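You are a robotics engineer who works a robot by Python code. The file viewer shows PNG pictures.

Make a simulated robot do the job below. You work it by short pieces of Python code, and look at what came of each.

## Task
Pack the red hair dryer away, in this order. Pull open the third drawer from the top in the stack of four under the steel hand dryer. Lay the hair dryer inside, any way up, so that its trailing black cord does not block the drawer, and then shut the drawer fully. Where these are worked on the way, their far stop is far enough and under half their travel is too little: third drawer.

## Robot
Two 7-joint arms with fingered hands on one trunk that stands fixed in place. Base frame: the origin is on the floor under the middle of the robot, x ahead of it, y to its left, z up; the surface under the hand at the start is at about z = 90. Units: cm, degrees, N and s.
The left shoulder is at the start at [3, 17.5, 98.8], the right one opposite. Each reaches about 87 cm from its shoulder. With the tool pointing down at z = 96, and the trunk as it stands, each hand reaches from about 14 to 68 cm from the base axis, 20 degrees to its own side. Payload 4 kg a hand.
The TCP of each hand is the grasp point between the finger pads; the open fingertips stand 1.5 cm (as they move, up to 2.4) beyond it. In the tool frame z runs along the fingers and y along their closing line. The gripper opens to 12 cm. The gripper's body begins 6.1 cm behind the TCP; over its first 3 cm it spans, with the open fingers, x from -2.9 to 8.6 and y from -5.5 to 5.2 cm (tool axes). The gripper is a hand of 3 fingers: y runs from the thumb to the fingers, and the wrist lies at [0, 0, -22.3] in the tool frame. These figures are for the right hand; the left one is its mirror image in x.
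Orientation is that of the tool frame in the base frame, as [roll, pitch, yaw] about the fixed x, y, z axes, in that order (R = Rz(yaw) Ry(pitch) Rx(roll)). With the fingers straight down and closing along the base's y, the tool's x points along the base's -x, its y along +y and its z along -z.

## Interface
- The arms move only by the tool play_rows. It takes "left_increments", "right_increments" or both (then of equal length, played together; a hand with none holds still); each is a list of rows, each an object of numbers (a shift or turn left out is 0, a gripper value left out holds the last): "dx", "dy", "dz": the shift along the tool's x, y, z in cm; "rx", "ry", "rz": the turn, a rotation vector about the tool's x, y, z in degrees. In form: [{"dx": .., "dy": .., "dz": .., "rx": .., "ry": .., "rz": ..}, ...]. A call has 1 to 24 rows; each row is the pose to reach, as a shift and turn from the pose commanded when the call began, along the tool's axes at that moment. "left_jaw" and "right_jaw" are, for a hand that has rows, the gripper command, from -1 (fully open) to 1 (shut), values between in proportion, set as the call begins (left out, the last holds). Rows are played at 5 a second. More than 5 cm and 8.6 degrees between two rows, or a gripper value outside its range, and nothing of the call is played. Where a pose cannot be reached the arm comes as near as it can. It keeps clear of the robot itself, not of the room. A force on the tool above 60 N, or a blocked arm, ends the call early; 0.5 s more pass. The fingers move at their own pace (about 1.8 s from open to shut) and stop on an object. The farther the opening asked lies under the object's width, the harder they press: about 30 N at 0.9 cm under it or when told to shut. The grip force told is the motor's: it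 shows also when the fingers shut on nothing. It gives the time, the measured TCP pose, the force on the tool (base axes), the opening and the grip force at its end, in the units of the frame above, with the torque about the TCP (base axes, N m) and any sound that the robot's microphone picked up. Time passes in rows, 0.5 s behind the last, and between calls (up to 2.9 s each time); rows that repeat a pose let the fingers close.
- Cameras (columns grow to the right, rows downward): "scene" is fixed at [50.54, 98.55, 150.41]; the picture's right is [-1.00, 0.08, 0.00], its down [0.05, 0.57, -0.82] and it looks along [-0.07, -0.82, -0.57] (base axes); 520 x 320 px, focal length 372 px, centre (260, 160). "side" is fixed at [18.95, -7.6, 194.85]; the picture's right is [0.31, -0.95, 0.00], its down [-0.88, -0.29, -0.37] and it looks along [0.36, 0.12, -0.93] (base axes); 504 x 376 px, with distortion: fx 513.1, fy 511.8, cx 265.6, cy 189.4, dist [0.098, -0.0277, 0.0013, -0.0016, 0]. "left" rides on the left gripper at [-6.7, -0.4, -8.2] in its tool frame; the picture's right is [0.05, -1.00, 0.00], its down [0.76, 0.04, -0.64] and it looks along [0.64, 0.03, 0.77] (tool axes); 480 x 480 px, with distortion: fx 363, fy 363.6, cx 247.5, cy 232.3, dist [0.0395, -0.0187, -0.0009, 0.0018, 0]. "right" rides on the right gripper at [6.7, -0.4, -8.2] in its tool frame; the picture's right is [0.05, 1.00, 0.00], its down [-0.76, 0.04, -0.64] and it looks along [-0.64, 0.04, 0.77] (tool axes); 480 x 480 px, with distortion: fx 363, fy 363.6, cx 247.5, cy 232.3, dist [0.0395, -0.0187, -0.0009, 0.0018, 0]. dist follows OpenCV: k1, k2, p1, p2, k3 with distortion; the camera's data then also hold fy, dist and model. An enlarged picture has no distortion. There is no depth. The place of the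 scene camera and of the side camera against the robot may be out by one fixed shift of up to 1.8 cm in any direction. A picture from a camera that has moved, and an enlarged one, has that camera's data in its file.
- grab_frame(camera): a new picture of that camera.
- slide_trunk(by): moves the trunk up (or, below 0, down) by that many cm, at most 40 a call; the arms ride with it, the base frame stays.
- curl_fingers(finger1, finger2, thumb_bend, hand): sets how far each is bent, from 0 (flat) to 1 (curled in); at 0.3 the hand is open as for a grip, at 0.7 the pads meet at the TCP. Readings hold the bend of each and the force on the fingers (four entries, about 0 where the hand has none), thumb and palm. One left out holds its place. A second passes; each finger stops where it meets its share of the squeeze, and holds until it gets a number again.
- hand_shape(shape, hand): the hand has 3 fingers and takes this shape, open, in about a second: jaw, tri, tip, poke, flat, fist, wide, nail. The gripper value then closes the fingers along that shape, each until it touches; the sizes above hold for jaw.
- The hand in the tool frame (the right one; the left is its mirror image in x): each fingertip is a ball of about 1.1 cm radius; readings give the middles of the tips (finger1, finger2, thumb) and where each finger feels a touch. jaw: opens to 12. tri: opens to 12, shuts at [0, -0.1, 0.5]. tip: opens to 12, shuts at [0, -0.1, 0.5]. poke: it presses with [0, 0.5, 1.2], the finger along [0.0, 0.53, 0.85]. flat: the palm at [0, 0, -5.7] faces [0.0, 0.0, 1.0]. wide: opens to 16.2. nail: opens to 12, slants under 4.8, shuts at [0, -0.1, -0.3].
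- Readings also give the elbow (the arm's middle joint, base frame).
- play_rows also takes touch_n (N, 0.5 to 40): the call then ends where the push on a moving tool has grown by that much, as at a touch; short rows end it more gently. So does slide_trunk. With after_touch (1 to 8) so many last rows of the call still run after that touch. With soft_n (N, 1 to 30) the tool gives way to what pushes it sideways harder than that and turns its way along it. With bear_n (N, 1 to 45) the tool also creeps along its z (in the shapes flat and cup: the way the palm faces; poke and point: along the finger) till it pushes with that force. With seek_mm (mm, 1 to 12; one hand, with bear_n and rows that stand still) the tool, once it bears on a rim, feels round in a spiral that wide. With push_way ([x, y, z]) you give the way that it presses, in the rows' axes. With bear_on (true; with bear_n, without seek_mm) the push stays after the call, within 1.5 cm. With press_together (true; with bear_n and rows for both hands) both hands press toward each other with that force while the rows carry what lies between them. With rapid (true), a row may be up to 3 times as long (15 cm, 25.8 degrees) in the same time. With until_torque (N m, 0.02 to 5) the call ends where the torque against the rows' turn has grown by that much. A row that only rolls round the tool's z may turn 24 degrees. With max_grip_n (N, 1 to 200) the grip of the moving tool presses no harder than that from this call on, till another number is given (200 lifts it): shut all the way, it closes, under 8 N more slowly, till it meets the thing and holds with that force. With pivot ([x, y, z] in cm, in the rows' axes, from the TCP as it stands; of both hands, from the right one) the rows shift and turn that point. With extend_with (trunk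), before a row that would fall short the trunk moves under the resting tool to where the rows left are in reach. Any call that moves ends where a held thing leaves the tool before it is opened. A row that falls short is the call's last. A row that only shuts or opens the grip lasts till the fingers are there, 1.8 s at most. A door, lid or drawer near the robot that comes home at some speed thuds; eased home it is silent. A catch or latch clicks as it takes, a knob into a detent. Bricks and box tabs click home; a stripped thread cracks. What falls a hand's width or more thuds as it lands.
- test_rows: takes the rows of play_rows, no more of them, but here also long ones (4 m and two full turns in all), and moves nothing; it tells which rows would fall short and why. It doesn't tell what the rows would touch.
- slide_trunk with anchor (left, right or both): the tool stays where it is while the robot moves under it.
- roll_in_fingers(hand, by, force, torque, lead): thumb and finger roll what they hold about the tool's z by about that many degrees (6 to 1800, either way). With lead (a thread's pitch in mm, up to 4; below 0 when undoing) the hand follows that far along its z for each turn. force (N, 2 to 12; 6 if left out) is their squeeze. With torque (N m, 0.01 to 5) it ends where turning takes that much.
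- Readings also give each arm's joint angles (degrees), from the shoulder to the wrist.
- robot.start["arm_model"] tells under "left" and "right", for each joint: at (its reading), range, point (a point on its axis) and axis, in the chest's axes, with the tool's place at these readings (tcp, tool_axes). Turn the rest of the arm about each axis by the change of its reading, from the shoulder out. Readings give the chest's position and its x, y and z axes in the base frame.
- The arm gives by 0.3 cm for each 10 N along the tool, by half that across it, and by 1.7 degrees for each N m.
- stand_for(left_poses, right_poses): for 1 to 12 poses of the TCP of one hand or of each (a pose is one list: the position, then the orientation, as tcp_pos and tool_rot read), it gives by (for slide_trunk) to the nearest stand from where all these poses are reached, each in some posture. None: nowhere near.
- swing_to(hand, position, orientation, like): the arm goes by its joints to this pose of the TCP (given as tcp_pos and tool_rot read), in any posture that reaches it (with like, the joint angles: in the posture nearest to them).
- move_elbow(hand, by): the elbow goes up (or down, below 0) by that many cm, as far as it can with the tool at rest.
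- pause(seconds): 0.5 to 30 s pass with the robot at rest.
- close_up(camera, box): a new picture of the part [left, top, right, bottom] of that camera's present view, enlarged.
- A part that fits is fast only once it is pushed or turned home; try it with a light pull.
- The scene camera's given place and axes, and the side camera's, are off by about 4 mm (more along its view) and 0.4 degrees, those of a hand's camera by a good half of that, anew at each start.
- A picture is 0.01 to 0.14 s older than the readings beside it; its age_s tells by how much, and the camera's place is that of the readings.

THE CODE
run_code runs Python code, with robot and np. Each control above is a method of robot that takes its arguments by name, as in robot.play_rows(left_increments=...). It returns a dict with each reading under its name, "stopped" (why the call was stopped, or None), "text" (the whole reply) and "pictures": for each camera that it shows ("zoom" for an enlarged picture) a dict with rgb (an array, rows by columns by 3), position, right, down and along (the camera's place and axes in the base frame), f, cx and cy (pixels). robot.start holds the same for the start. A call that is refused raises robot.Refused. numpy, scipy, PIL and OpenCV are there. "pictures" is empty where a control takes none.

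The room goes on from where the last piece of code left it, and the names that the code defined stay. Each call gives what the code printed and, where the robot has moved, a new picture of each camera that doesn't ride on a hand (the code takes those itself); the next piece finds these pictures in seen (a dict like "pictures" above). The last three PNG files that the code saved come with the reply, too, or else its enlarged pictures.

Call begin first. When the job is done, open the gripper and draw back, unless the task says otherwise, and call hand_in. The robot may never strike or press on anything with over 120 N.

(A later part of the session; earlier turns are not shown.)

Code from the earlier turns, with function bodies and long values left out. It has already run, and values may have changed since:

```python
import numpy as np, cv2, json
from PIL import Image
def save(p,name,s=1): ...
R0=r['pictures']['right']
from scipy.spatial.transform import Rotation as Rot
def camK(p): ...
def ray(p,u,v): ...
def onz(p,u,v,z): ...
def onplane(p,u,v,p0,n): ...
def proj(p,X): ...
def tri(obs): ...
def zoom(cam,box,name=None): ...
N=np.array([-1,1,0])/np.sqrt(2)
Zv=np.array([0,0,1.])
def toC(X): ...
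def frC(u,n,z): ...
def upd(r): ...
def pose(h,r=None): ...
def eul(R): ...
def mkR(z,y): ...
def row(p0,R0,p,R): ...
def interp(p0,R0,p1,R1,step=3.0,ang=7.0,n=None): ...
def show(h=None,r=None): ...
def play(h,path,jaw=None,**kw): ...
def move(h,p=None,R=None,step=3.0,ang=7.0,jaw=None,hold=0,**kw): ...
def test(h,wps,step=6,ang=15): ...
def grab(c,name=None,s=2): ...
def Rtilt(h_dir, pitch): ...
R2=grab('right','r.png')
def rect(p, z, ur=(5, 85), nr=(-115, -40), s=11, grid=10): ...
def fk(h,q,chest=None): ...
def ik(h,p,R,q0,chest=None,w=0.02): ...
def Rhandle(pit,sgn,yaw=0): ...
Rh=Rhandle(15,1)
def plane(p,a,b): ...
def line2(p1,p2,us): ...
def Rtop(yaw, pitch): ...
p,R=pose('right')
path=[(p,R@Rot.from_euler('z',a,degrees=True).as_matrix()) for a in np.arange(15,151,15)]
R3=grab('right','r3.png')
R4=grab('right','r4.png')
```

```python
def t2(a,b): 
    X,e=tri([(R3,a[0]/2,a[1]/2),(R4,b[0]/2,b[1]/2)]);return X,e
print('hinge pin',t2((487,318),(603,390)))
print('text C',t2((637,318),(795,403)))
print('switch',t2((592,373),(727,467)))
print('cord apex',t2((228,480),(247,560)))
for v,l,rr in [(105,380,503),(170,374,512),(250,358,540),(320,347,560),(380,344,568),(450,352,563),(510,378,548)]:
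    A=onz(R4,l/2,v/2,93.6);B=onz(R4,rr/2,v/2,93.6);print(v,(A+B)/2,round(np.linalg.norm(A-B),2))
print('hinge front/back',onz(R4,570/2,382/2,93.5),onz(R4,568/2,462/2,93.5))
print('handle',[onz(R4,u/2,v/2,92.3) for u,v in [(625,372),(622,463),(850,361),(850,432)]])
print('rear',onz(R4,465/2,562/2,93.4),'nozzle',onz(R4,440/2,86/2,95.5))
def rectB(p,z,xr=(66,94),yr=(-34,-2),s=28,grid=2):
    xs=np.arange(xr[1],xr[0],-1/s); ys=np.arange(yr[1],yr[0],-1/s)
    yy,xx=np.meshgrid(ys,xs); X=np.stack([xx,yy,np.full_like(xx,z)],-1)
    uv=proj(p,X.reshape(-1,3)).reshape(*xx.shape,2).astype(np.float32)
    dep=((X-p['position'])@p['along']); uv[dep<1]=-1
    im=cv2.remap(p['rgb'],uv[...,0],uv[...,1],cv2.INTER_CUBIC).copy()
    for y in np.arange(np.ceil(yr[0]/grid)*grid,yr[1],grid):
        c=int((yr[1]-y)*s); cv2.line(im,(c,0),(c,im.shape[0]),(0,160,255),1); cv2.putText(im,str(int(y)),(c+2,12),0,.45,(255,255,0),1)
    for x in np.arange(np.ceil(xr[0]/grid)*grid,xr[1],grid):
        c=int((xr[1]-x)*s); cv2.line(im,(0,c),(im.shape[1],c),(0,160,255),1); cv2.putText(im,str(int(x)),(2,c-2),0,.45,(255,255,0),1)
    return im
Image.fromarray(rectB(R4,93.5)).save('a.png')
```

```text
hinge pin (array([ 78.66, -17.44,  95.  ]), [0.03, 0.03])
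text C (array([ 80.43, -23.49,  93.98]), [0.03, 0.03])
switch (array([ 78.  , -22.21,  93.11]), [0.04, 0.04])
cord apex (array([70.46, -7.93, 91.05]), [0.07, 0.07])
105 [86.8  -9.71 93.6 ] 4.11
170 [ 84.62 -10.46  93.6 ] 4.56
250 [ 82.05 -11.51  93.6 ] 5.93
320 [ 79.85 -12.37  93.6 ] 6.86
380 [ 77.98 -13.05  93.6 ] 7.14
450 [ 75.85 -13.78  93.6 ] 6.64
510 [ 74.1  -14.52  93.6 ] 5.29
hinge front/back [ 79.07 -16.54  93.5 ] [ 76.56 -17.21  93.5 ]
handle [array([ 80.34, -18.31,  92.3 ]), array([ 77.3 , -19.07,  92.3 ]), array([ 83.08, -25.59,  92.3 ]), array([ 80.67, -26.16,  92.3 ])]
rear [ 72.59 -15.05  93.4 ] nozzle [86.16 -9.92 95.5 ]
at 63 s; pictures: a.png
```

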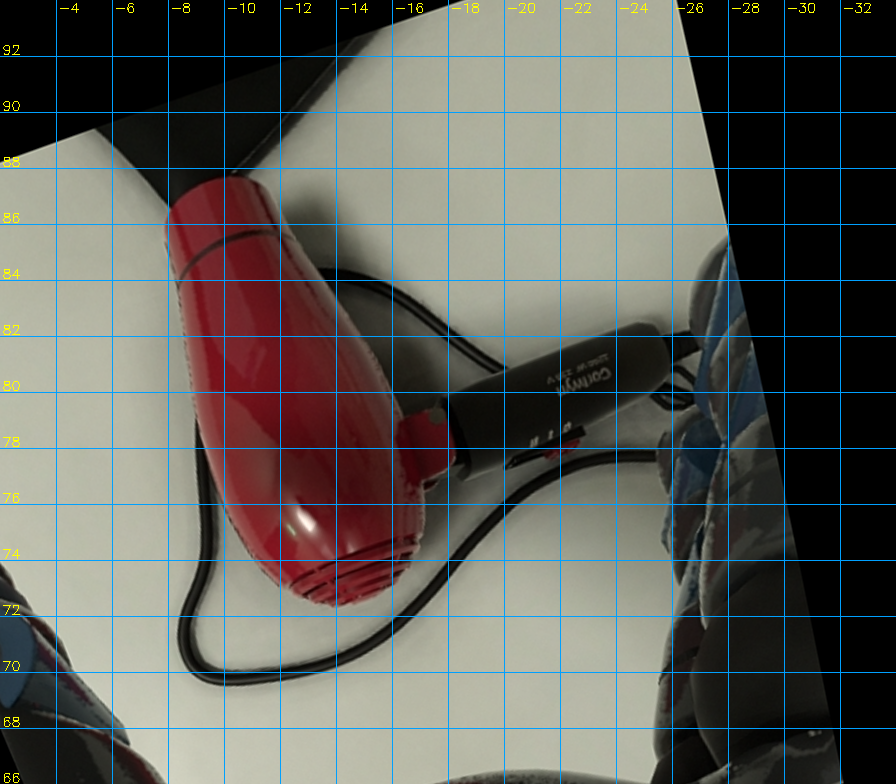

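```python
print('switch4',tri([(R0,418/2,568/2),(R2,667/2,378/2),(R3,592/2,373/2),(R4,727/2,467/2)]))
r=move('right',[57,-24,110],Rtop(0,80));
p,R=pose('right')
path=[(p,R@Rot.from_euler('z',-a,degrees=True).as_matrix()) for a in np.arange(15,181,15)]
r=play('right',path)
Rd=Rtilt([1,0,0],90)
r=move('right',[55,-28,96],Rd,jaw=0.6);show('right')
r=move('right',[55,-28,90],Rd,step=0.25,touch_n=2);show('right');print(r['right_fingertips'])
p,R=pose('right');print('tips z',[(p+R@np.array(t))[2]-1.1 for t in r['right_fingertips']])
r=move('right',[55,-28,103],Rd,jaw=-0.55)
```

```text
switch4 (array([ 78.21, -22.62,  92.61]), [0.24, 0.36, 0.38, 0.23])
right p [ 55.22 -28.14  96.35] C [ 19.15 -58.94  96.35] rot [179.8, 0.4, 179.6] F [0.0, 0.5, 0.1] M [-0.01, 0.0, 0.02] w 3.24 g 0.1 
   q [13.2, 37.5, 10.6, 77.7, -28.8, 66.1, -82.4] elb [25.5, -30.25, 128.09] ff [0.1, 0.1, 0.0, 0.0, 0.0, 0.0]
   t 69.1 chest z 106.82 stopped: None ["right joints allow a turn about the tool's z of: [310.0, -100.0]"]
STOP stopped in row 20 (right hand): the force on the tool changed by as much as was asked; the commanded pose now lies on the row's line, as far along as the tool got
right p [ 54.93 -27.85  91.65] C [ 19.15 -58.53  91.65] rot [-179.8, -0.1, -179.9] F [1.0, 0.4, 0.4] M [-0.01, -0.03, -0.01] w 2.38 g 0.1 
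   q [13.6, 40.8, 9.2, 80.5, -30.6, 60.6, -81.1] elb [26.86, -30.19, 126.48] ff [0.1, 0.0, 0.1, 0.0, 0.6, 0.0]
   t 74.0 chest z 106.82 stopped: stopped in row 20 (right hand): the force on the tool changed by as much as was asked; the commanded pose now lies on the row's line, as far along as the tool got ["right joints allow a turn about the tool's z of: [310.0, -100.0]", "stopped in row 20 (right hand): the force on the tool changed by as much as was asked; the commanded pose now lies on the row's line, as far along as the tool got"]
[[1.47, 2.17, 0.54], [-1.5, 2.21, 0.56], [0.0, -2.38, 0.35]]
tips z [np.float64(90.0049950429904), np.float64(89.97967194420812), np.float64(90.2083104031117)]
at 75 s; pictures: scene, side
```

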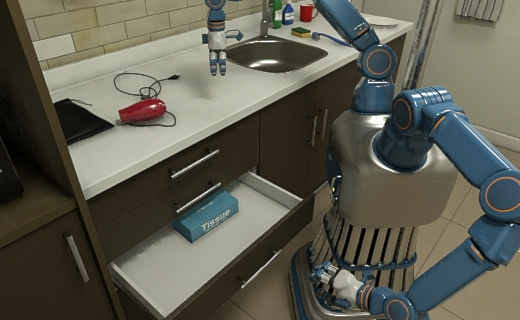

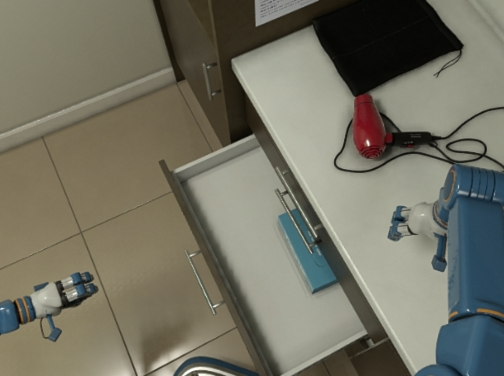

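```python
def graspF(C0,yaw,p,rho,s0,deep=0.0):
    a=np.radians(yaw);s=np.array([np.cos(a),np.sin(a),0]);t=np.cross(Zv,s);rh=np.radians(rho);pp=np.radians(p)
    y=t*np.cos(rh)-Zv*np.sin(rh);w=Zv*np.cos(rh)+t*np.sin(rh);z=s*np.cos(pp)-w*np.sin(pp)
    return np.array(C0)+s0*s+(deep-0.4)*z, mkR(z,y)
pg,Rg=graspF([78,-13.05,93.55],20.7,53,9,1.9,0.2)
print(pg,eul(Rg),pg-22.3*Rg[:,2])
r=upd(robot.slide_trunk(by=4))
pre=pg-9*Rg[:,2]
test('right',[(pre,Rg),(pg,Rg),(pg+[0,0,4],Rg)])
r=move('right',pre+[-2,0,3],Rg,jaw=-0.65)
r=move('right',pre,Rg,hold=2);show('right');print(r['right_fingertips'])
R5=grab('right','r.png')
```

```text
[ 79.66 -12.4   93.71] [-168.78   36.47 -152.58] [ 66.12 -14.54 111.3 ]
every row is in reach
right fingertips at the last pose, as now bent (base frame): [[76.9, -7.7, 95.7], [79.0, -6.6, 97.5], [81.8, -17.9, 98.6]]
right p [ 74.28 -13.31 100.75] C [ 43.11 -61.94 100.75] rot [-169.3, 36.5, -152.8] F [-0.3, 0.5, 0.1] M [-0.02, -0.01, 0.0] w 9.97 g 0.1 
   q [2.1, 54.0, 13.2, 62.7, -43.8, 32.8, -87.2] elb [32.05, -23.39, 126.24] ff [0.0, 0.1, 0.1, 0.0, 0.0, 0.0]
   t 79.9 chest z 110.64 stopped: None ["right joints allow a turn about the tool's z of: [320.0, -90.0]"]
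[[1.48, 5.91, 0.5], [-1.51, 5.92, 0.41], [-0.08, -6.16, 0.31]]
at 80 s; pictures: scene, side, r.png
```

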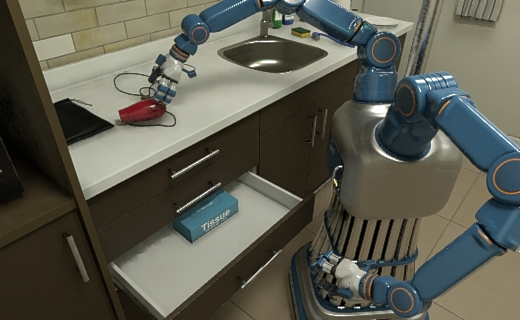

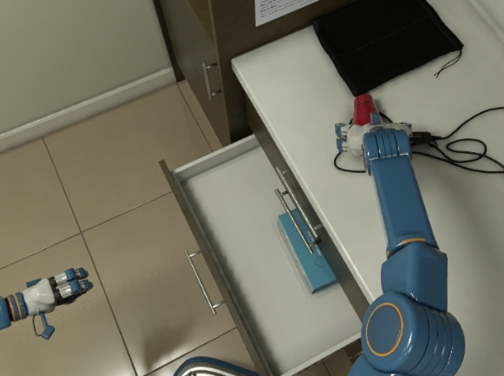

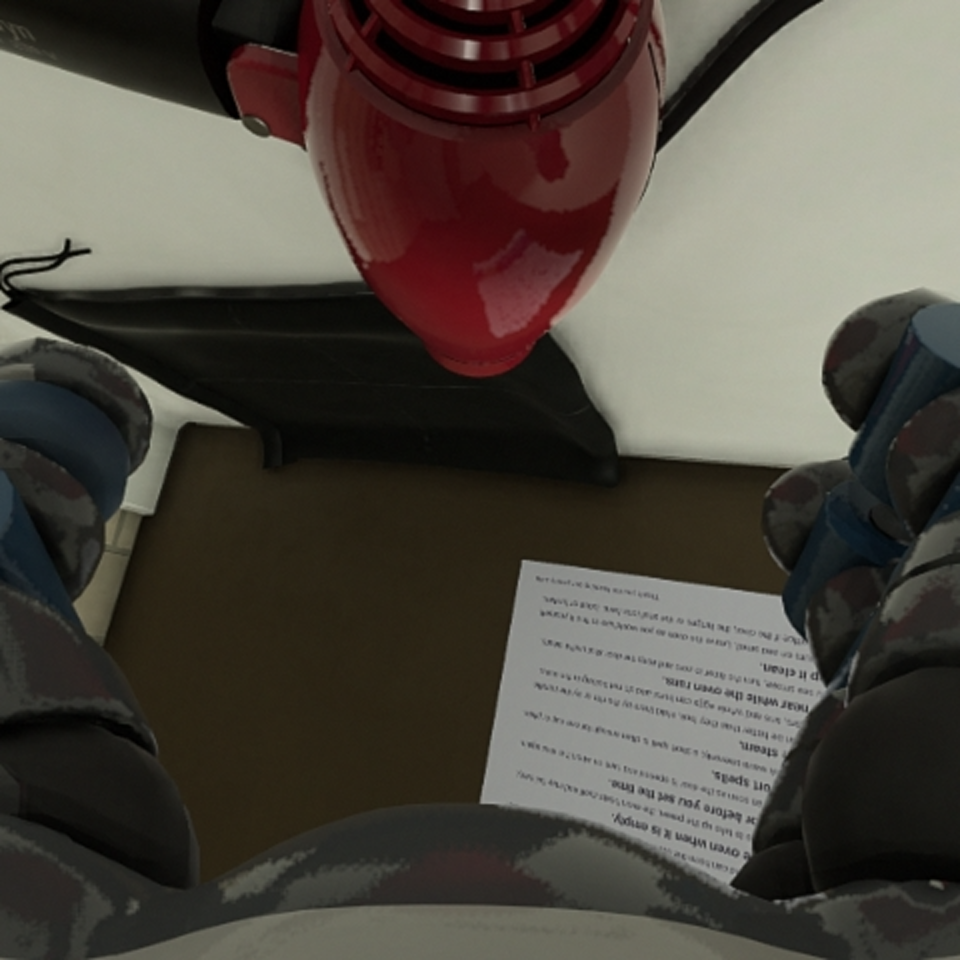

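```python
X,e=tri([(R5,256/2,125/2),(R4,603/2,390/2),(R3,487/2,318/2)]);print(X,e)
a=np.radians(20.7);sh=np.array([np.cos(a),np.sin(a),0]);th=np.cross(Zv,sh);C0d=np.array([78,-13.05,93.55])
print('pin in barrel frame',(X-C0d)@sh,(X-C0d)@th,(X-C0d)[2])
r=move('right',pg,Rg,step=0.5,touch_n=2.5,hold=1);show('right');print(r['right_fingertips'])
R6=grab('right','r.png',1)
Z12=zoom('scene',[100,50,220,140],'z12.png')
```

```text
[ 78.72 -17.52  94.82] [0.14, 0.05, 0.1]
pin in barrel frame -0.9067852449270128 -4.436929652049859 1.2684086332524913
right p [ 79.6  -12.27  93.86] C [ 47.61 -64.96  93.86] rot [-168.8, 36.2, -152.6] F [1.1, -0.4, 0.4] M [0.03, 0.03, -0.01] w 9.97 g 0.1 
   q [1.9, 74.3, 16.7, 34.7, -42.0, 38.7, -97.5] elb [35.99, -19.38, 115.94] ff [0.1, 0.1, 0.1, 0.0, 0.0, 0.0]
   t 83.9 chest z 110.64 stopped: None ["right joints allow a turn about the tool's z of: [290.0, -80.0]"]
[[1.48, 5.91, 0.5], [-1.51, 5.92, 0.41], [-0.08, -6.16, 0.31]]
at 84 s; pictures: scene, side, r.png, z12.png
```

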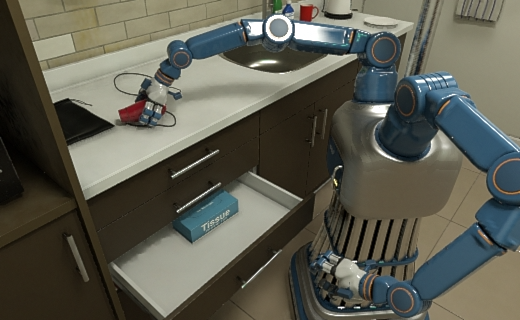

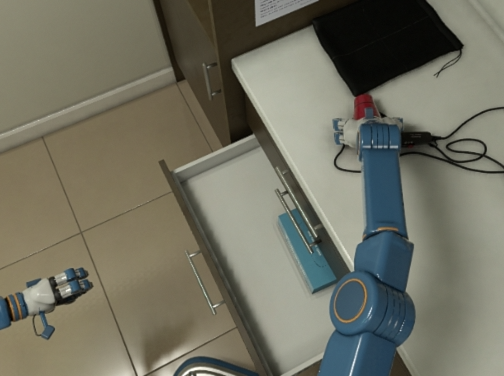

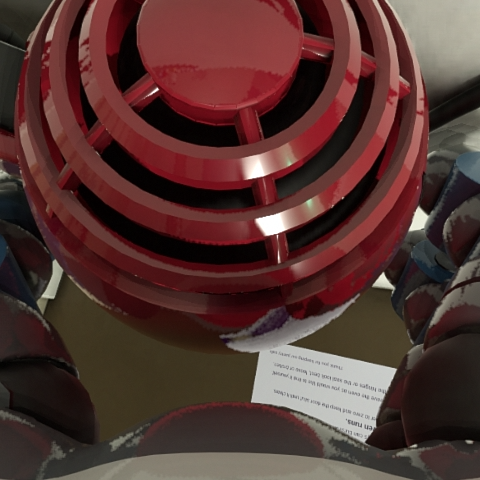

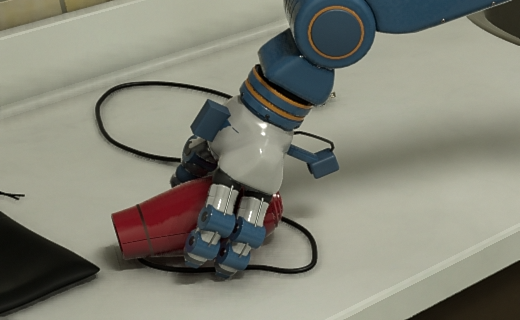

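```python
r=move('right',pg,Rg,jaw=1,hold=8,max_grip_n=25);show('right');print(r['right_fingertips'])
r=move('right',pg+[-1,0,3],Rg,step=0.5,hold=3);show('right');print(r['right_fingertips'])
R6=grab('right','r.png',1)
Z12=zoom('scene',[100,50,220,140],'z12.png')
```

```text
right p [ 79.67 -12.31  93.58] C [ 47.63 -65.04  93.58] rot [-168.5, 36.6, -152.4] F [0.5, 2.1, 0.0] M [0.01, -0.01, -0.01] w 6.29 g 17.3 
   q [2.0, 74.0, 16.4, 35.7, -42.2, 37.6, -96.9] elb [35.9, -19.47, 116.16] ff [0.5, 1.7, 0.0, 0.0, 0.8, 0.1]
   t 86.2 chest z 110.64 stopped: None ["right joints allow a turn about the tool's z of: [300.0, -80.0]"]
[[1.54, 4.04, 0.48], [-1.47, 3.62, 0.6], [-0.01, -4.74, 0.28]]
right p [ 78.53 -12.41  96.64] C [ 46.75 -64.3   96.64] rot [-169.0, 36.3, -153.0] F [0.5, 1.1, -2.7] M [0.1, 0.05, 0.02] w 5.88 g 24.7 
   q [1.7, 68.1, 15.7, 42.5, -42.1, 37.9, -94.5] elb [35.15, -20.71, 119.28] ff [11.9, 11.5, 0.0, 0.0, 23.1, 0.0]
   t 88.3 chest z 110.64 stopped: None ["right joints allow a turn about the tool's z of: [300.0, -80.0]"]
[[1.6, 3.94, 0.43], [-1.47, 3.62, 0.6], [0.02, -4.31, 0.3]]
at 88 s; pictures: scene, side, r.png, z12.png
```

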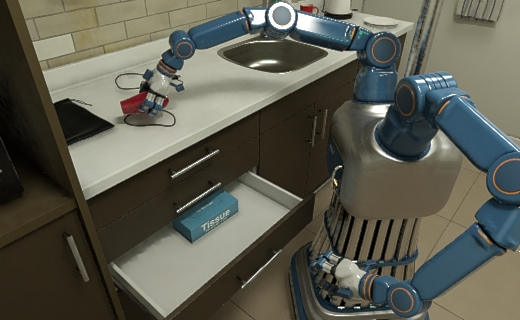

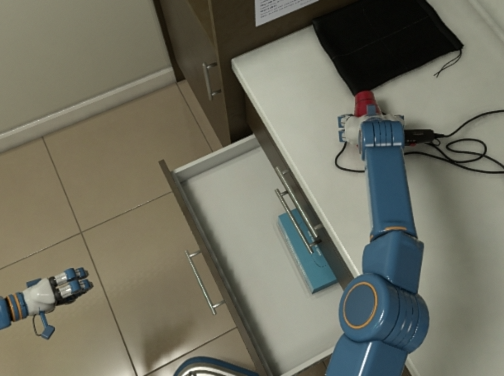

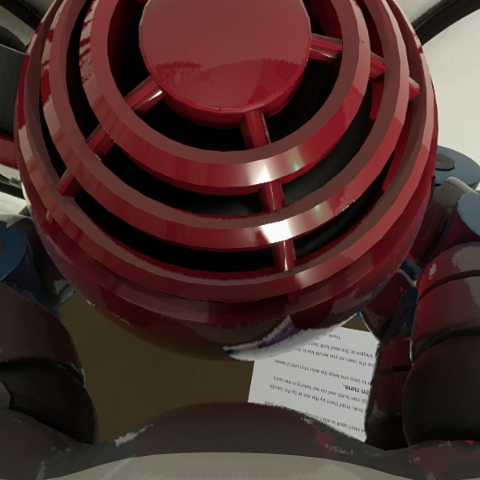

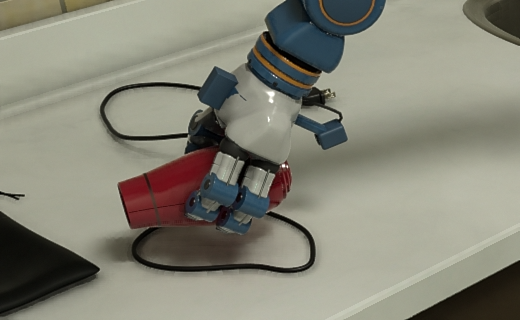

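```python
pg2,Rg2=graspF([61,-21,93.55],10,53,9,1.9,0.2)
r=move('right',pg+[-3,0,5],Rg,step=1.0)
r=move('right',pg2+[0,0,5],Rg2,step=1.2,hold=2);show('right')
Z12=zoom('scene',[100,40,260,150],'z12.png')
Z13=zoom('side',[310,100,504,260],'z13.png')
```

```text
right p [ 62.87 -20.79  98.95] C [ 29.76 -59.16  98.95] rot [-169.0, 36.5, -163.3] F [0.5, 0.4, -3.5] M [0.09, 0.0, 0.06] w 5.88 g 24.2 
   q [-9.4, 34.8, -13.9, 100.4, -55.2, 11.2, -57.9] elb [24.71, -23.66, 135.12] ff [11.7, 11.6, 0.0, 0.0, 23.1, 0.0]
   t 92.8 chest z 110.64 stopped: None ["right joints allow a turn about the tool's z of: [340.0, -130.0]"]
at 93 s; pictures: scene, side, z12.png, z13.png
```

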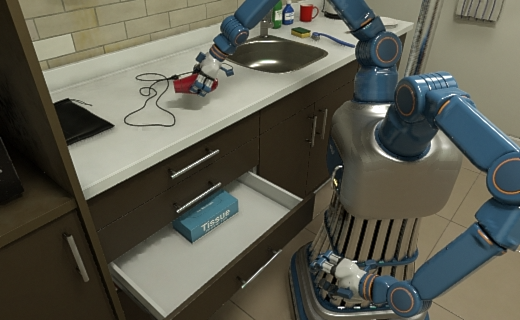

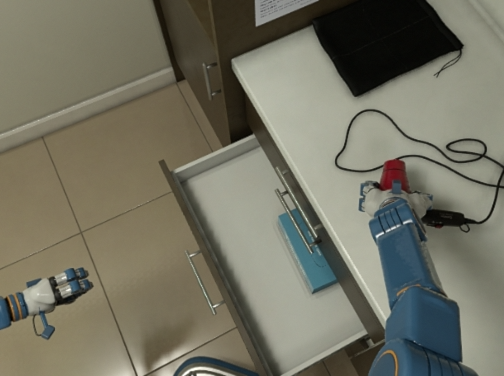

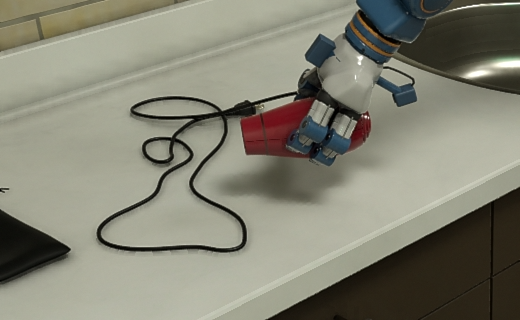

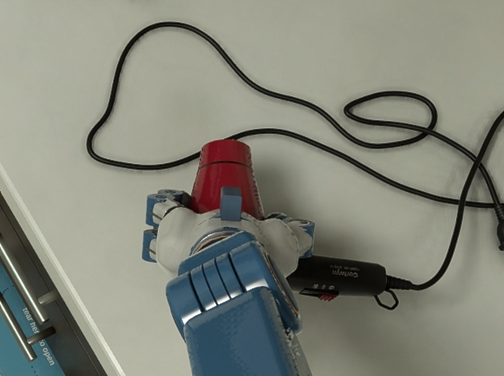

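```python
r=move('right',pg2+[0,0,1.5],Rg2,step=1.0,hold=1)
r=move('right',pg2+[0,0,-0.6],Rg2,step=0.15,touch_n=2.5);show('right')
r=upd(robot.pause(seconds=0.6));show('right')
```

```text
STOP stopped in row 13 (right hand): the force on the tool changed by as much as was asked; the commanded pose now lies on the row's line, as far along as the tool got
right p [ 62.73 -20.68  93.59] C [ 29.73 -58.98  93.59] rot [-168.8, 36.4, -163.5] F [0.8, 0.0, -1.6] M [0.06, 0.02, 0.01] w 5.88 g 25.3 
   q [-18.6, 43.8, -29.3, 101.4, -56.6, -0.7, -49.3] elb [27.32, -18.97, 133.55] ff [12.0, 11.4, 0.1, 0.0, 23.8, 0.0]
   t 97.0 chest z 110.64 stopped: stopped in row 13 (right hand): the force on the tool changed by as much as was asked; the commanded pose now lies on the row's line, as far along as the tool got ["right joints allow a turn about the tool's z of: [360.0, -160.0]", "stopped in row 13 (right hand): the force on the tool changed by as much as was asked; the commanded pose now lies on the row's line, as far along as the tool got"]
right p [ 62.73 -20.68  93.58] C [ 29.73 -58.98  93.58] rot [-168.8, 36.4, -163.5] F [1.3, -0.4, -0.9] M [0.05, -0.01, 0.09] w 5.88 g 25.0 
   q [-18.6, 43.8, -29.3, 101.4, -56.7, -0.7, -49.3] elb [27.32, -18.97, 133.55] ff [12.1, 11.5, 0.0, 0.0, 23.8, 0.0]
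   t 97.6 chest z 110.64 stopped: None []
at 98 s; pictures: scene, side
```

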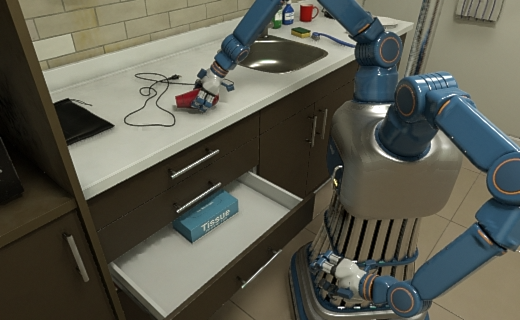

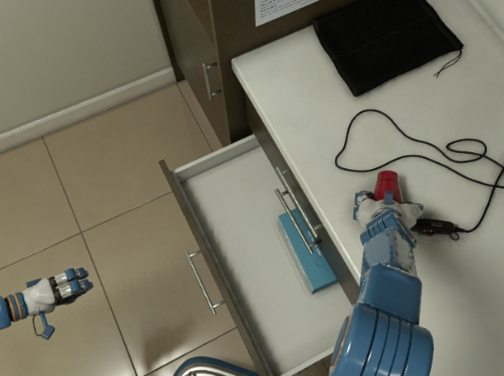

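```python
p,R=pose('right')
r=move('right',p,R,jaw=-0.65,hold=6)
r=move('right',p-9*R[:,2],R,step=1.0)
Rv=Rtilt([1,-0.1,0],92)
r=move('right',[52,-24,108],Rv,jaw=-1,hold=3);show('right')
R7=grab('right','r7.png')
Rv2=Rtilt([0.8,0.6,0],100)
test('right',[([34,-8,100],Rv2)])
```

```text
right p [ 51.96 -24.18 107.89] C [ 19.64 -53.84 107.89] rot [179.6, -1.9, 174.7] F [0.0, 0.3, 0.1] M [0.01, -0.01, 0.0] w 11.94 g 0.0 
   q [-0.8, 29.3, -0.7, 79.6, -19.9, 74.0, -78.1] elb [22.42, -26.26, 136.53] ff [0.1, 0.0, 0.0, 0.0, 0.0, 0.0]
   t 105.3 chest z 110.64 stopped: None ["right joints allow a turn about the tool's z of: [300.0, -100.0]"]
every row is in reach
right fingertips at the last pose, as now bent (base frame): [[28.7, -3.1, 99.8], [31.1, -1.3, 99.2], [38.4, -13.7, 99.8]]
at 105 s; pictures: scene, side, r7.png
```

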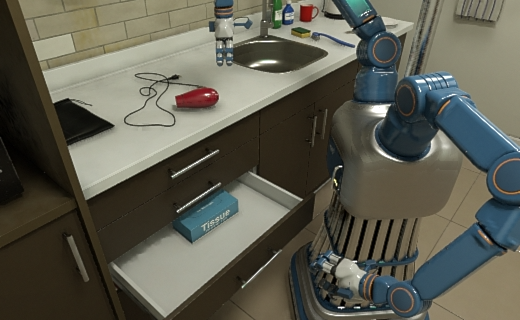

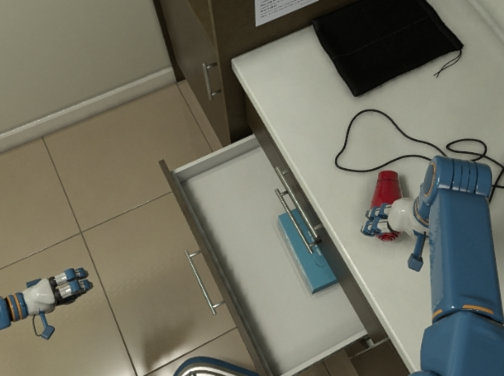

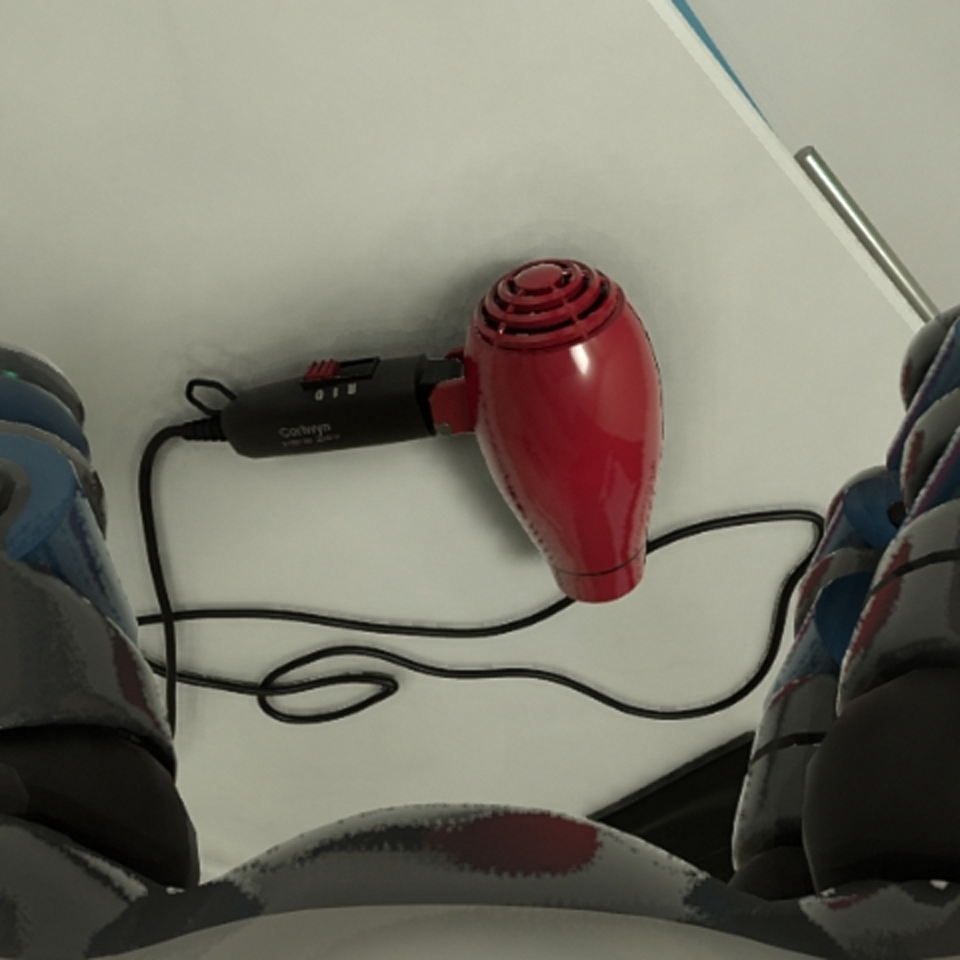

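```python
Image.fromarray(rectB(R7,93.5,xr=(50,78),yr=(-42,-10))).save('a.png')
Rv2=Rtilt([0.8,0.6,0],108)
r=move('right',[38,-6,102],Rv2,hold=3);show('right')
R8=grab('right','r8.png')
Rv3=Rtilt([0.9,0.1,0],108)
test('right',[([40,10,92],Rv3)])
r=move('right',[40,10,92],Rv3,hold=3);show('right')
R9=grab('right','r9.png')
```

```text
right p [ 38.29  -6.02 102.12] C [ 22.82 -31.33 102.12] rot [-179.7, -18.0, -143.4] F [0.2, -0.2, 0.6] M [0.01, 0.02, 0.03] w 11.93 g 0.0 
   q [-17.1, 33.0, 10.4, 103.2, -26.1, 74.9, -82.9] elb [23.37, -20.03, 137.68] ff [0.0, 0.0, 0.0, 0.1, 0.1, 0.0]
   t 107.6 chest z 110.64 stopped: None ["right joints allow a turn about the tool's z of: [340.0, -120.0]"]
every row is in reach
right fingertips at the last pose, as now bent (base frame): [[37.5, 17.0, 91.9], [40.4, 17.4, 90.9], [40.5, 3.0, 91.6]]
right p [39.72 10.26 91.79] C [ 35.34 -20.83  91.79] rot [-179.7, -18.2, -174.0] F [-0.3, 0.0, 0.5] M [0.01, -0.01, 0.01] w 11.93 g 0.1 
   q [-27.3, 58.2, 7.7, 84.9, -15.6, 65.8, -49.8] elb [29.58, -9.18, 129.13] ff [0.0, 0.1, 0.0, 0.0, 0.1, 0.1]
   t 109.7 chest z 110.64 stopped: None ["right joints allow a turn about the tool's z of: [270.0, -150.0]"]
at 110 s; pictures: scene, side, a.png, r8.png, r9.png
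```

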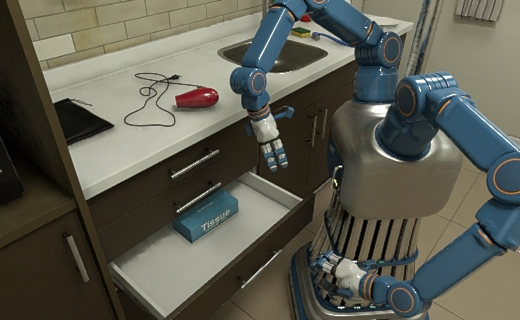

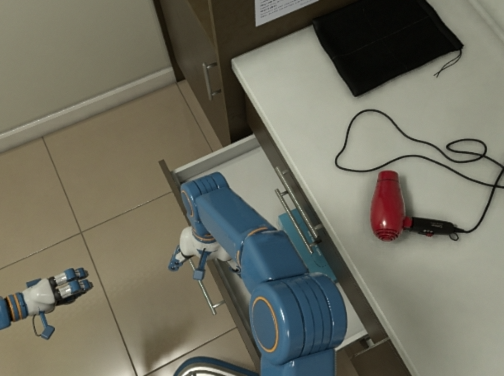

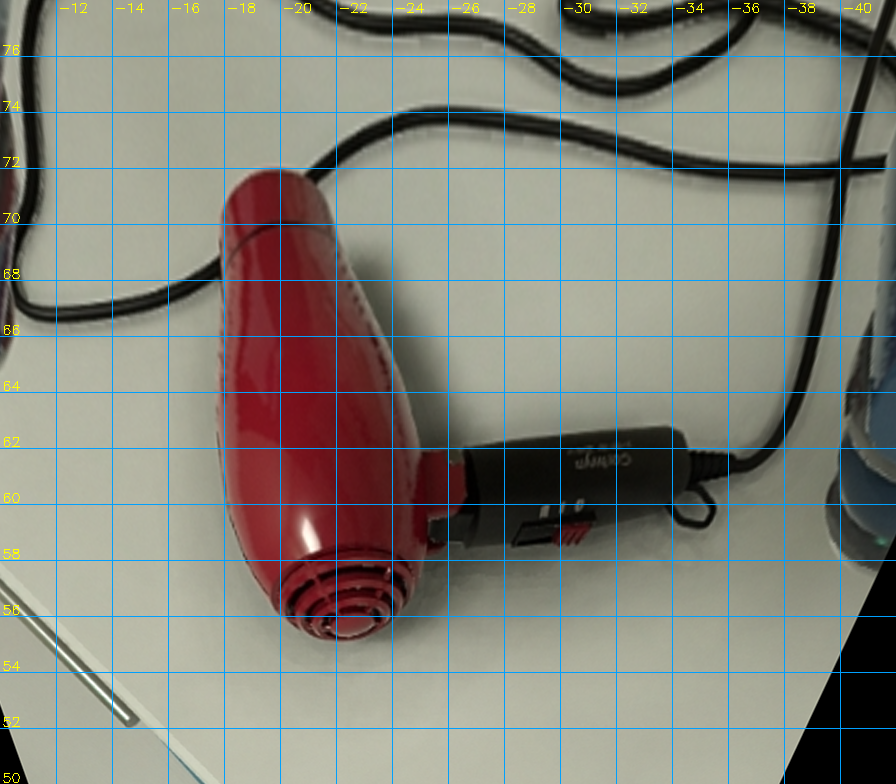

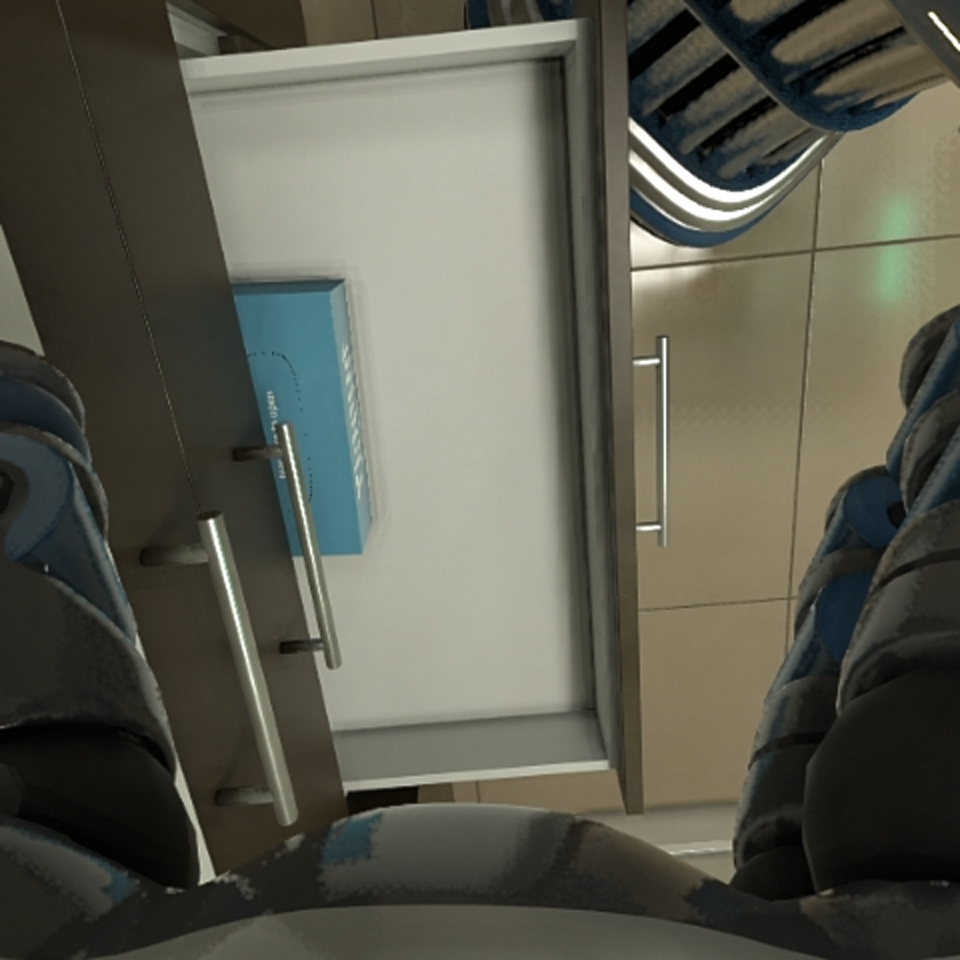

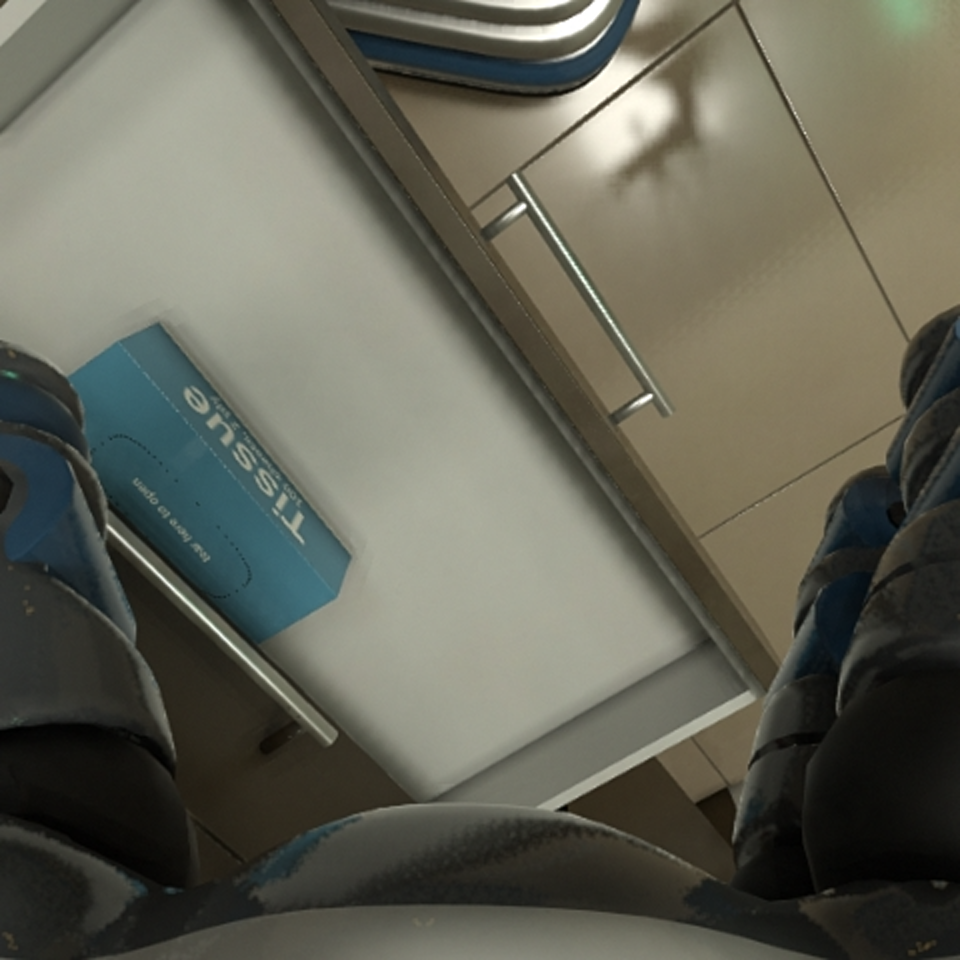

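```python
def t89(n,a,b):
    X,e=tri([(R8,a[0]/2,a[1]/2),(R9,b[0]/2,b[1]/2)]);print(n,toC(X),e)
t89('tissue bottom right',(343,279),(160,323))
t89('tissue top right',(330,292),(119,342))
t89('tissue top left',(361,554),(335,598))
t89('tissue bottom left',(371,516),(352,556))
t89('floor front left',(594,709),(712,640))
t89('wall top front left',(608,760),(752,689))
t89('handle3 right',(662,338),(513,176))
t89('handle3 left',(663,544),(668,413))
t89('handle2 left',(334,664),(331,741))
print('floor front right',toC(onz(R8,563/2,58/2,46.5)))
for uv in [(612,400),(631,400)]: print('front top',toC(onz(R8,uv[0]/2,uv[1]/2,58.2)))
print('drawer2 bottom edge',toC(onz(R8,230/2,280/2,58.6)),toC(onz(R8,333/2,735/2,58.6)))
print('pin',onz(R7,443/2,428/2,94.8),'rear',onz(R7,543/2,277/2,93.45))
```

```text
tissue bottom right [ 26.59 -44.09  47.82] [0.22, 0.22]
tissue top right [ 26.65 -43.87  54.66] [0.22, 0.22]
tissue top left [ 49.51 -45.23  54.75] [0.25, 0.25]
tissue bottom left [ 49.85 -45.63  46.88] [0.0, 0.0]
floor front left [ 73.45 -24.82  49.63] [0.11, 0.11]
wall top front left [ 76.27 -24.09  53.85] [0.23, 0.23]
handle3 right [ 33.54 -17.45  51.26] [0.25, 0.25]
handle3 left [ 53.26 -17.5   51.11] [0.24, 0.24]
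handle2 left [ 53.55 -46.41  65.  ] [0.14, 0.14]
floor front right [ 11.88 -24.34  46.5 ]
front top [ 36.49 -23.04  58.2 ]
front top [ 36.64 -21.58  58.2 ]
drawer2 bottom edge [ 24.83 -50.06  58.6 ] [ 66.26 -50.03  58.6 ]
pin [ 60.79 -26.06  94.8 ] rear [ 55.78 -22.38  93.45]
at 110 s; pictures: none, as the robot has not moved
```

```python
pg3,Rg3=graspF([60.95,-21.5,93.55],9.8,86,4,1.7,0.6)
r=move('right',[44,0,106],Rtilt([1,0.1,0],95),jaw=-0.65)
r=move('right',pg3-10*Rg3[:,2],Rg3,hold=2);show('right')
r=move('right',pg3-5*Rg3[:,2],Rg3,step=1,hold=2)
R10=grab('right','r.png')
print(proj(R10,[[55.8,-22.4,93.45],[60.8,-26.06,94.8]])*2)
```

```text
right p [ 61.68 -21.11 103.5 ] C [ 28.69 -58.54 103.5 ] rot [-176.2, 3.6, -170.3] F [-0.1, -0.1, 0.1] M [0.0, -0.02, 0.03] w 9.89 g 0.0 
   q [-2.5, 46.7, 0.9, 59.7, -25.2, 72.1, -89.8] elb [29.67, -23.6, 130.11] ff [0.1, 0.0, 0.1, 0.1, 0.0, 0.0]
   t 114.3 chest z 110.5 stopped: None ["right joints allow a turn about the tool's z of: [290.0, -90.0]"]
[[ 510.96 -207.34]
 [ 196.76  158.3 ]]
at 116 s; pictures: scene, side, r.png
```

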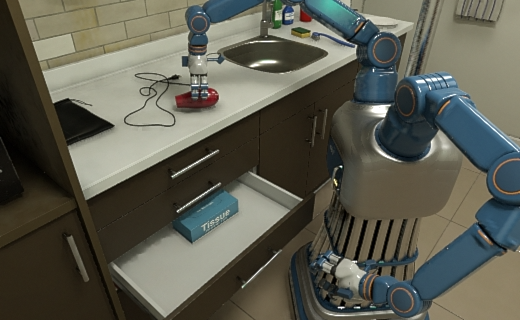

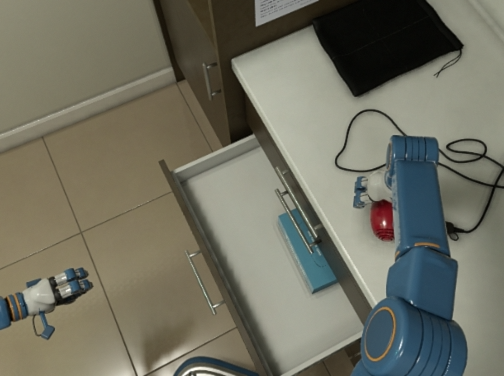

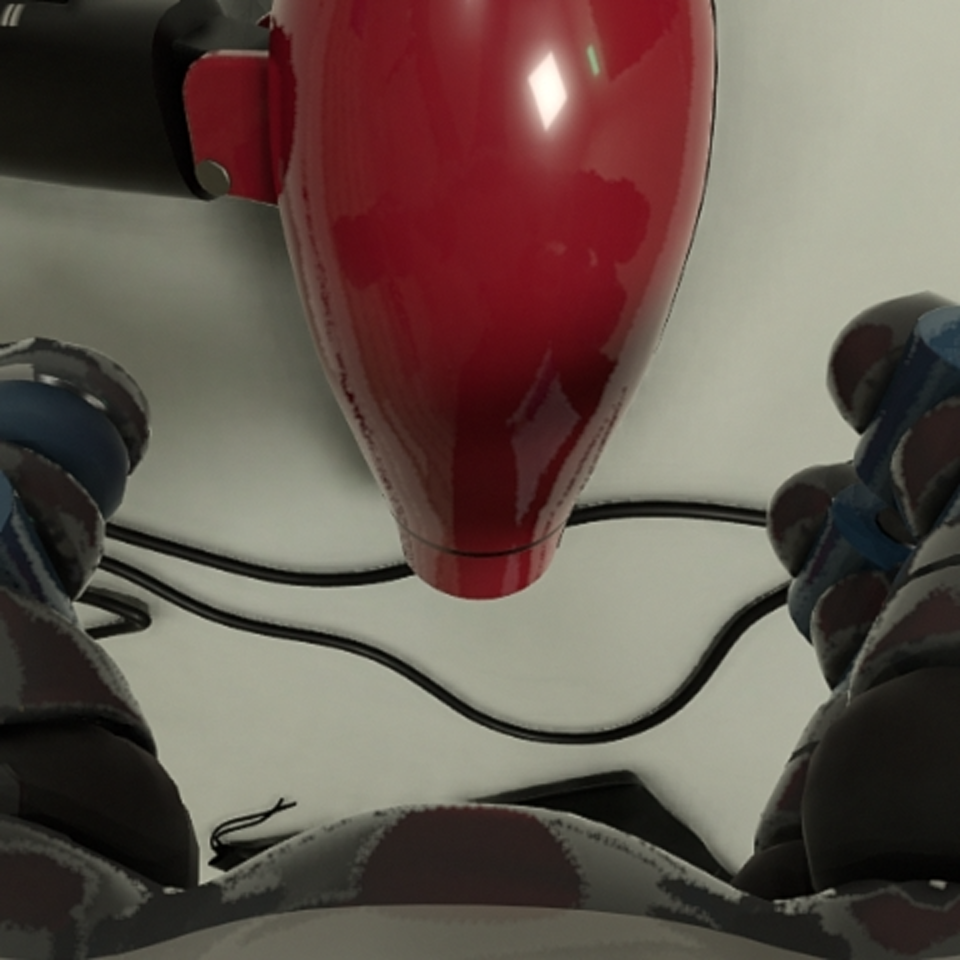

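```python
print(tri([(R7,443/2,428/2),(R10,212/2,178/2)]))
r=move('right',pg3,Rg3,step=0.5,touch_n=2.5,hold=1);show('right')
if not r['stopped']:
    r=move('right',pg3,Rg3,jaw=1,hold=11,max_grip_n=28);show('right');print(r['right_fingertips'])
    r=move('right',pg3+[0,0,4],Rg3,step=0.5,hold=4);show('right');print(r['right_fingertips'])
R11=grab('right','r.png',1)
Z12=zoom('scene',[120,45,260,140],'z12.png')
```

```text
(array([ 61.55, -26.19,  93.79]), [0.04, 0.04])
right p [ 62.64 -21.27  93.29] C [ 29.25 -59.33  93.29] rot [-176.3, 4.0, -169.9] F [0.3, 0.1, -0.2] M [-0.01, 0.01, -0.03] w 9.89 g 0.1 
   q [0.9, 54.0, 0.0, 63.8, -26.7, 59.8, -88.5] elb [31.94, -23.84, 126.1] ff [0.0, 0.1, 0.0, 0.0, 0.0, 0.1]
   t 118.8 chest z 110.51 stopped: None ["right joints allow a turn about the tool's z of: [300.0, -90.0]"]
right p [ 62.87 -21.09  93.25] C [ 29.54 -59.37  93.25] rot [-176.0, 3.9, -169.9] F [-0.1, 0.1, -0.1] M [0.02, -0.02, -0.04] w 5.94 g 28.6 
   q [0.5, 54.2, -0.2, 63.4, -27.0, 60.1, -88.3] elb [32.09, -23.47, 125.97] ff [13.6, 13.4, 0.1, 0.1, 27.4, 0.0]
   t 121.8 chest z 110.5 stopped: None ["right joints allow a turn about the tool's z of: [300.0, -90.0]"]
[[1.49, 4.19, 0.46], [-1.51, 4.02, 0.37], [0.02, -4.0, 0.25]]
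right p [ 62.48 -21.29  97.64] C [ 29.13 -59.23  97.64] rot [-176.1, 3.9, -169.9] F [0.4, 0.1, -3.6] M [0.09, -0.03, 0.05] w 5.94 g 28.3 
   q [-0.5, 50.6, 0.5, 62.6, -26.4, 64.8, -89.1] elb [30.92, -23.63, 128.16] ff [13.6, 13.3, 0.1, 0.0, 27.6, 0.0]
   t 124.5 chest z 110.5 stopped: None ["right joints allow a turn about the tool's z of: [300.0, -90.0]"]
[[1.49, 4.19, 0.46], [-1.51, 4.02, 0.37], [0.02, -4.0, 0.25]]
at 125 s; pictures: scene, side, r.png, z12.png
```

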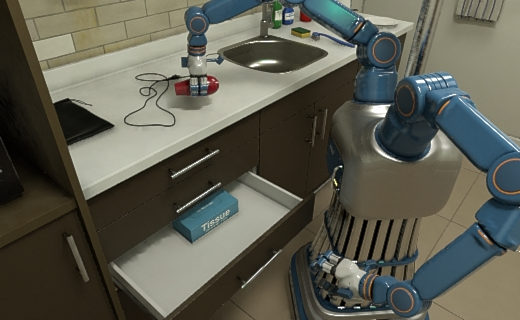

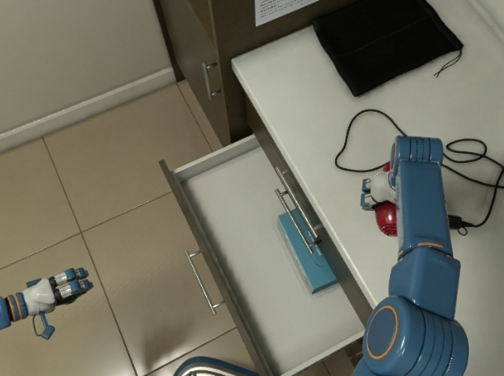

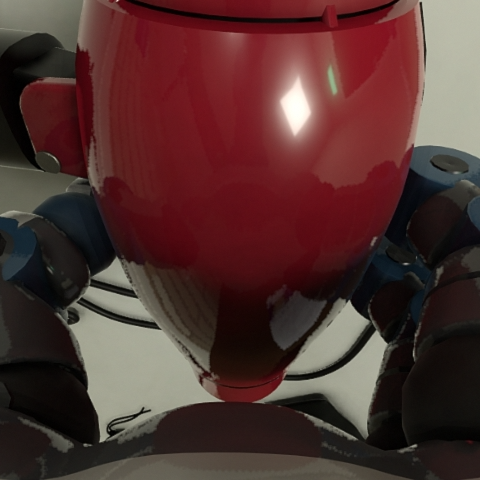

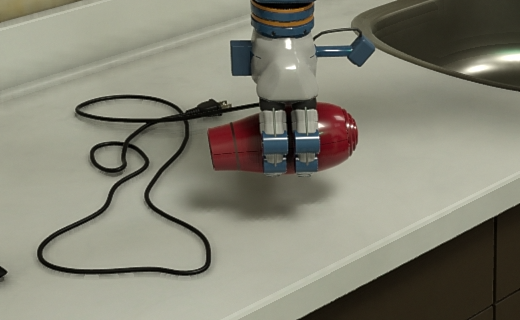

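```python
def dry(u,n,z,yaw): return graspF(frC(u,n,z),yaw,86,4,1.7,0.6)
pA,RA=dry(40,-33.5,99,-35)
pB,RB=dry(40,-34,50.3,-35)
print(robot.stand_for(right_poses=[list(map(float,np.r_[pA,eul(RA)])),list(map(float,np.r_[pB,eul(RB)]))])['text'])
test('right',[(pA,RA),(pA-[0,0,15],RA)])
r=move('right',pA,RA,step=1.2,hold=2);show('right')
Z12=zoom('scene',[110,45,290,170],'z12.png')
```

```text
by: None
every row is in reach
right fingertips at the last pose, as now bent (base frame): [[54.5, 7.8, 82.7], [56.9, 5.9, 83.0], [51.1, 0.2, 83.6]]
right p [53.41  3.66 98.83] C [ 40.35 -35.18  98.83] rot [-175.9, 4.2, 145.3] F [0.2, -0.7, -3.2] M [0.05, -0.1, 0.05] w 5.94 g 28.0 
   q [-31.4, 54.1, -7.7, 71.8, -18.8, 66.4, -19.8] elb [27.8, -9.46, 131.25] ff [13.8, 13.3, 0.1, 0.1, 27.7, 0.0]
   t 131.0 chest z 110.5 stopped: None ["right joints allow a turn about the tool's z of: [230.0, -170.0]"]
at 131 s; pictures: scene, side, z12.png
```

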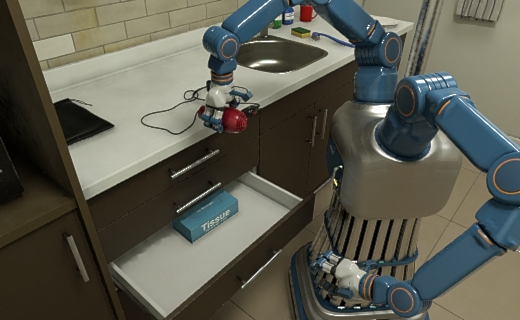

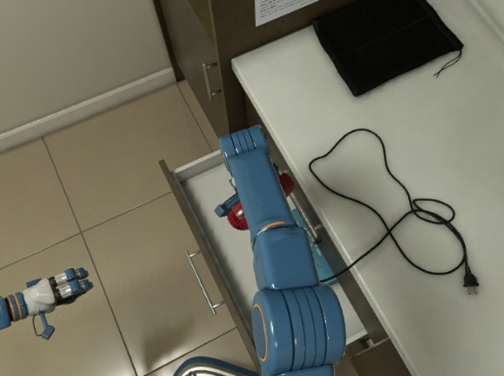

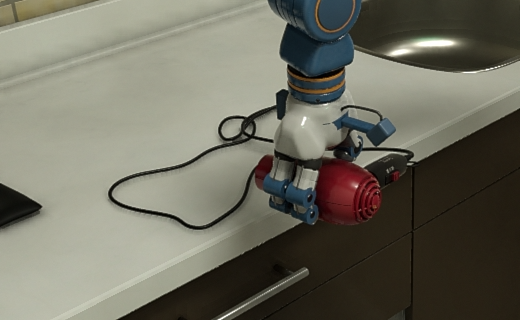

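```python
Z14=zoom('side',[290,115,504,305],'z14.png')
Z15=zoom('side',[385,185,490,300],'z15.png')
Image.fromarray(rect(Z14,90.9,ur=(0,60),nr=(-90,-35),s=15)).save('a.png')
print(robot.stand_for(right_poses=[list(map(float,np.r_[pB,eul(RB)]))])['text'])
```

```text
by: None
at 131 s; pictures: scene, side, z14.png, z15.png, a.png
```

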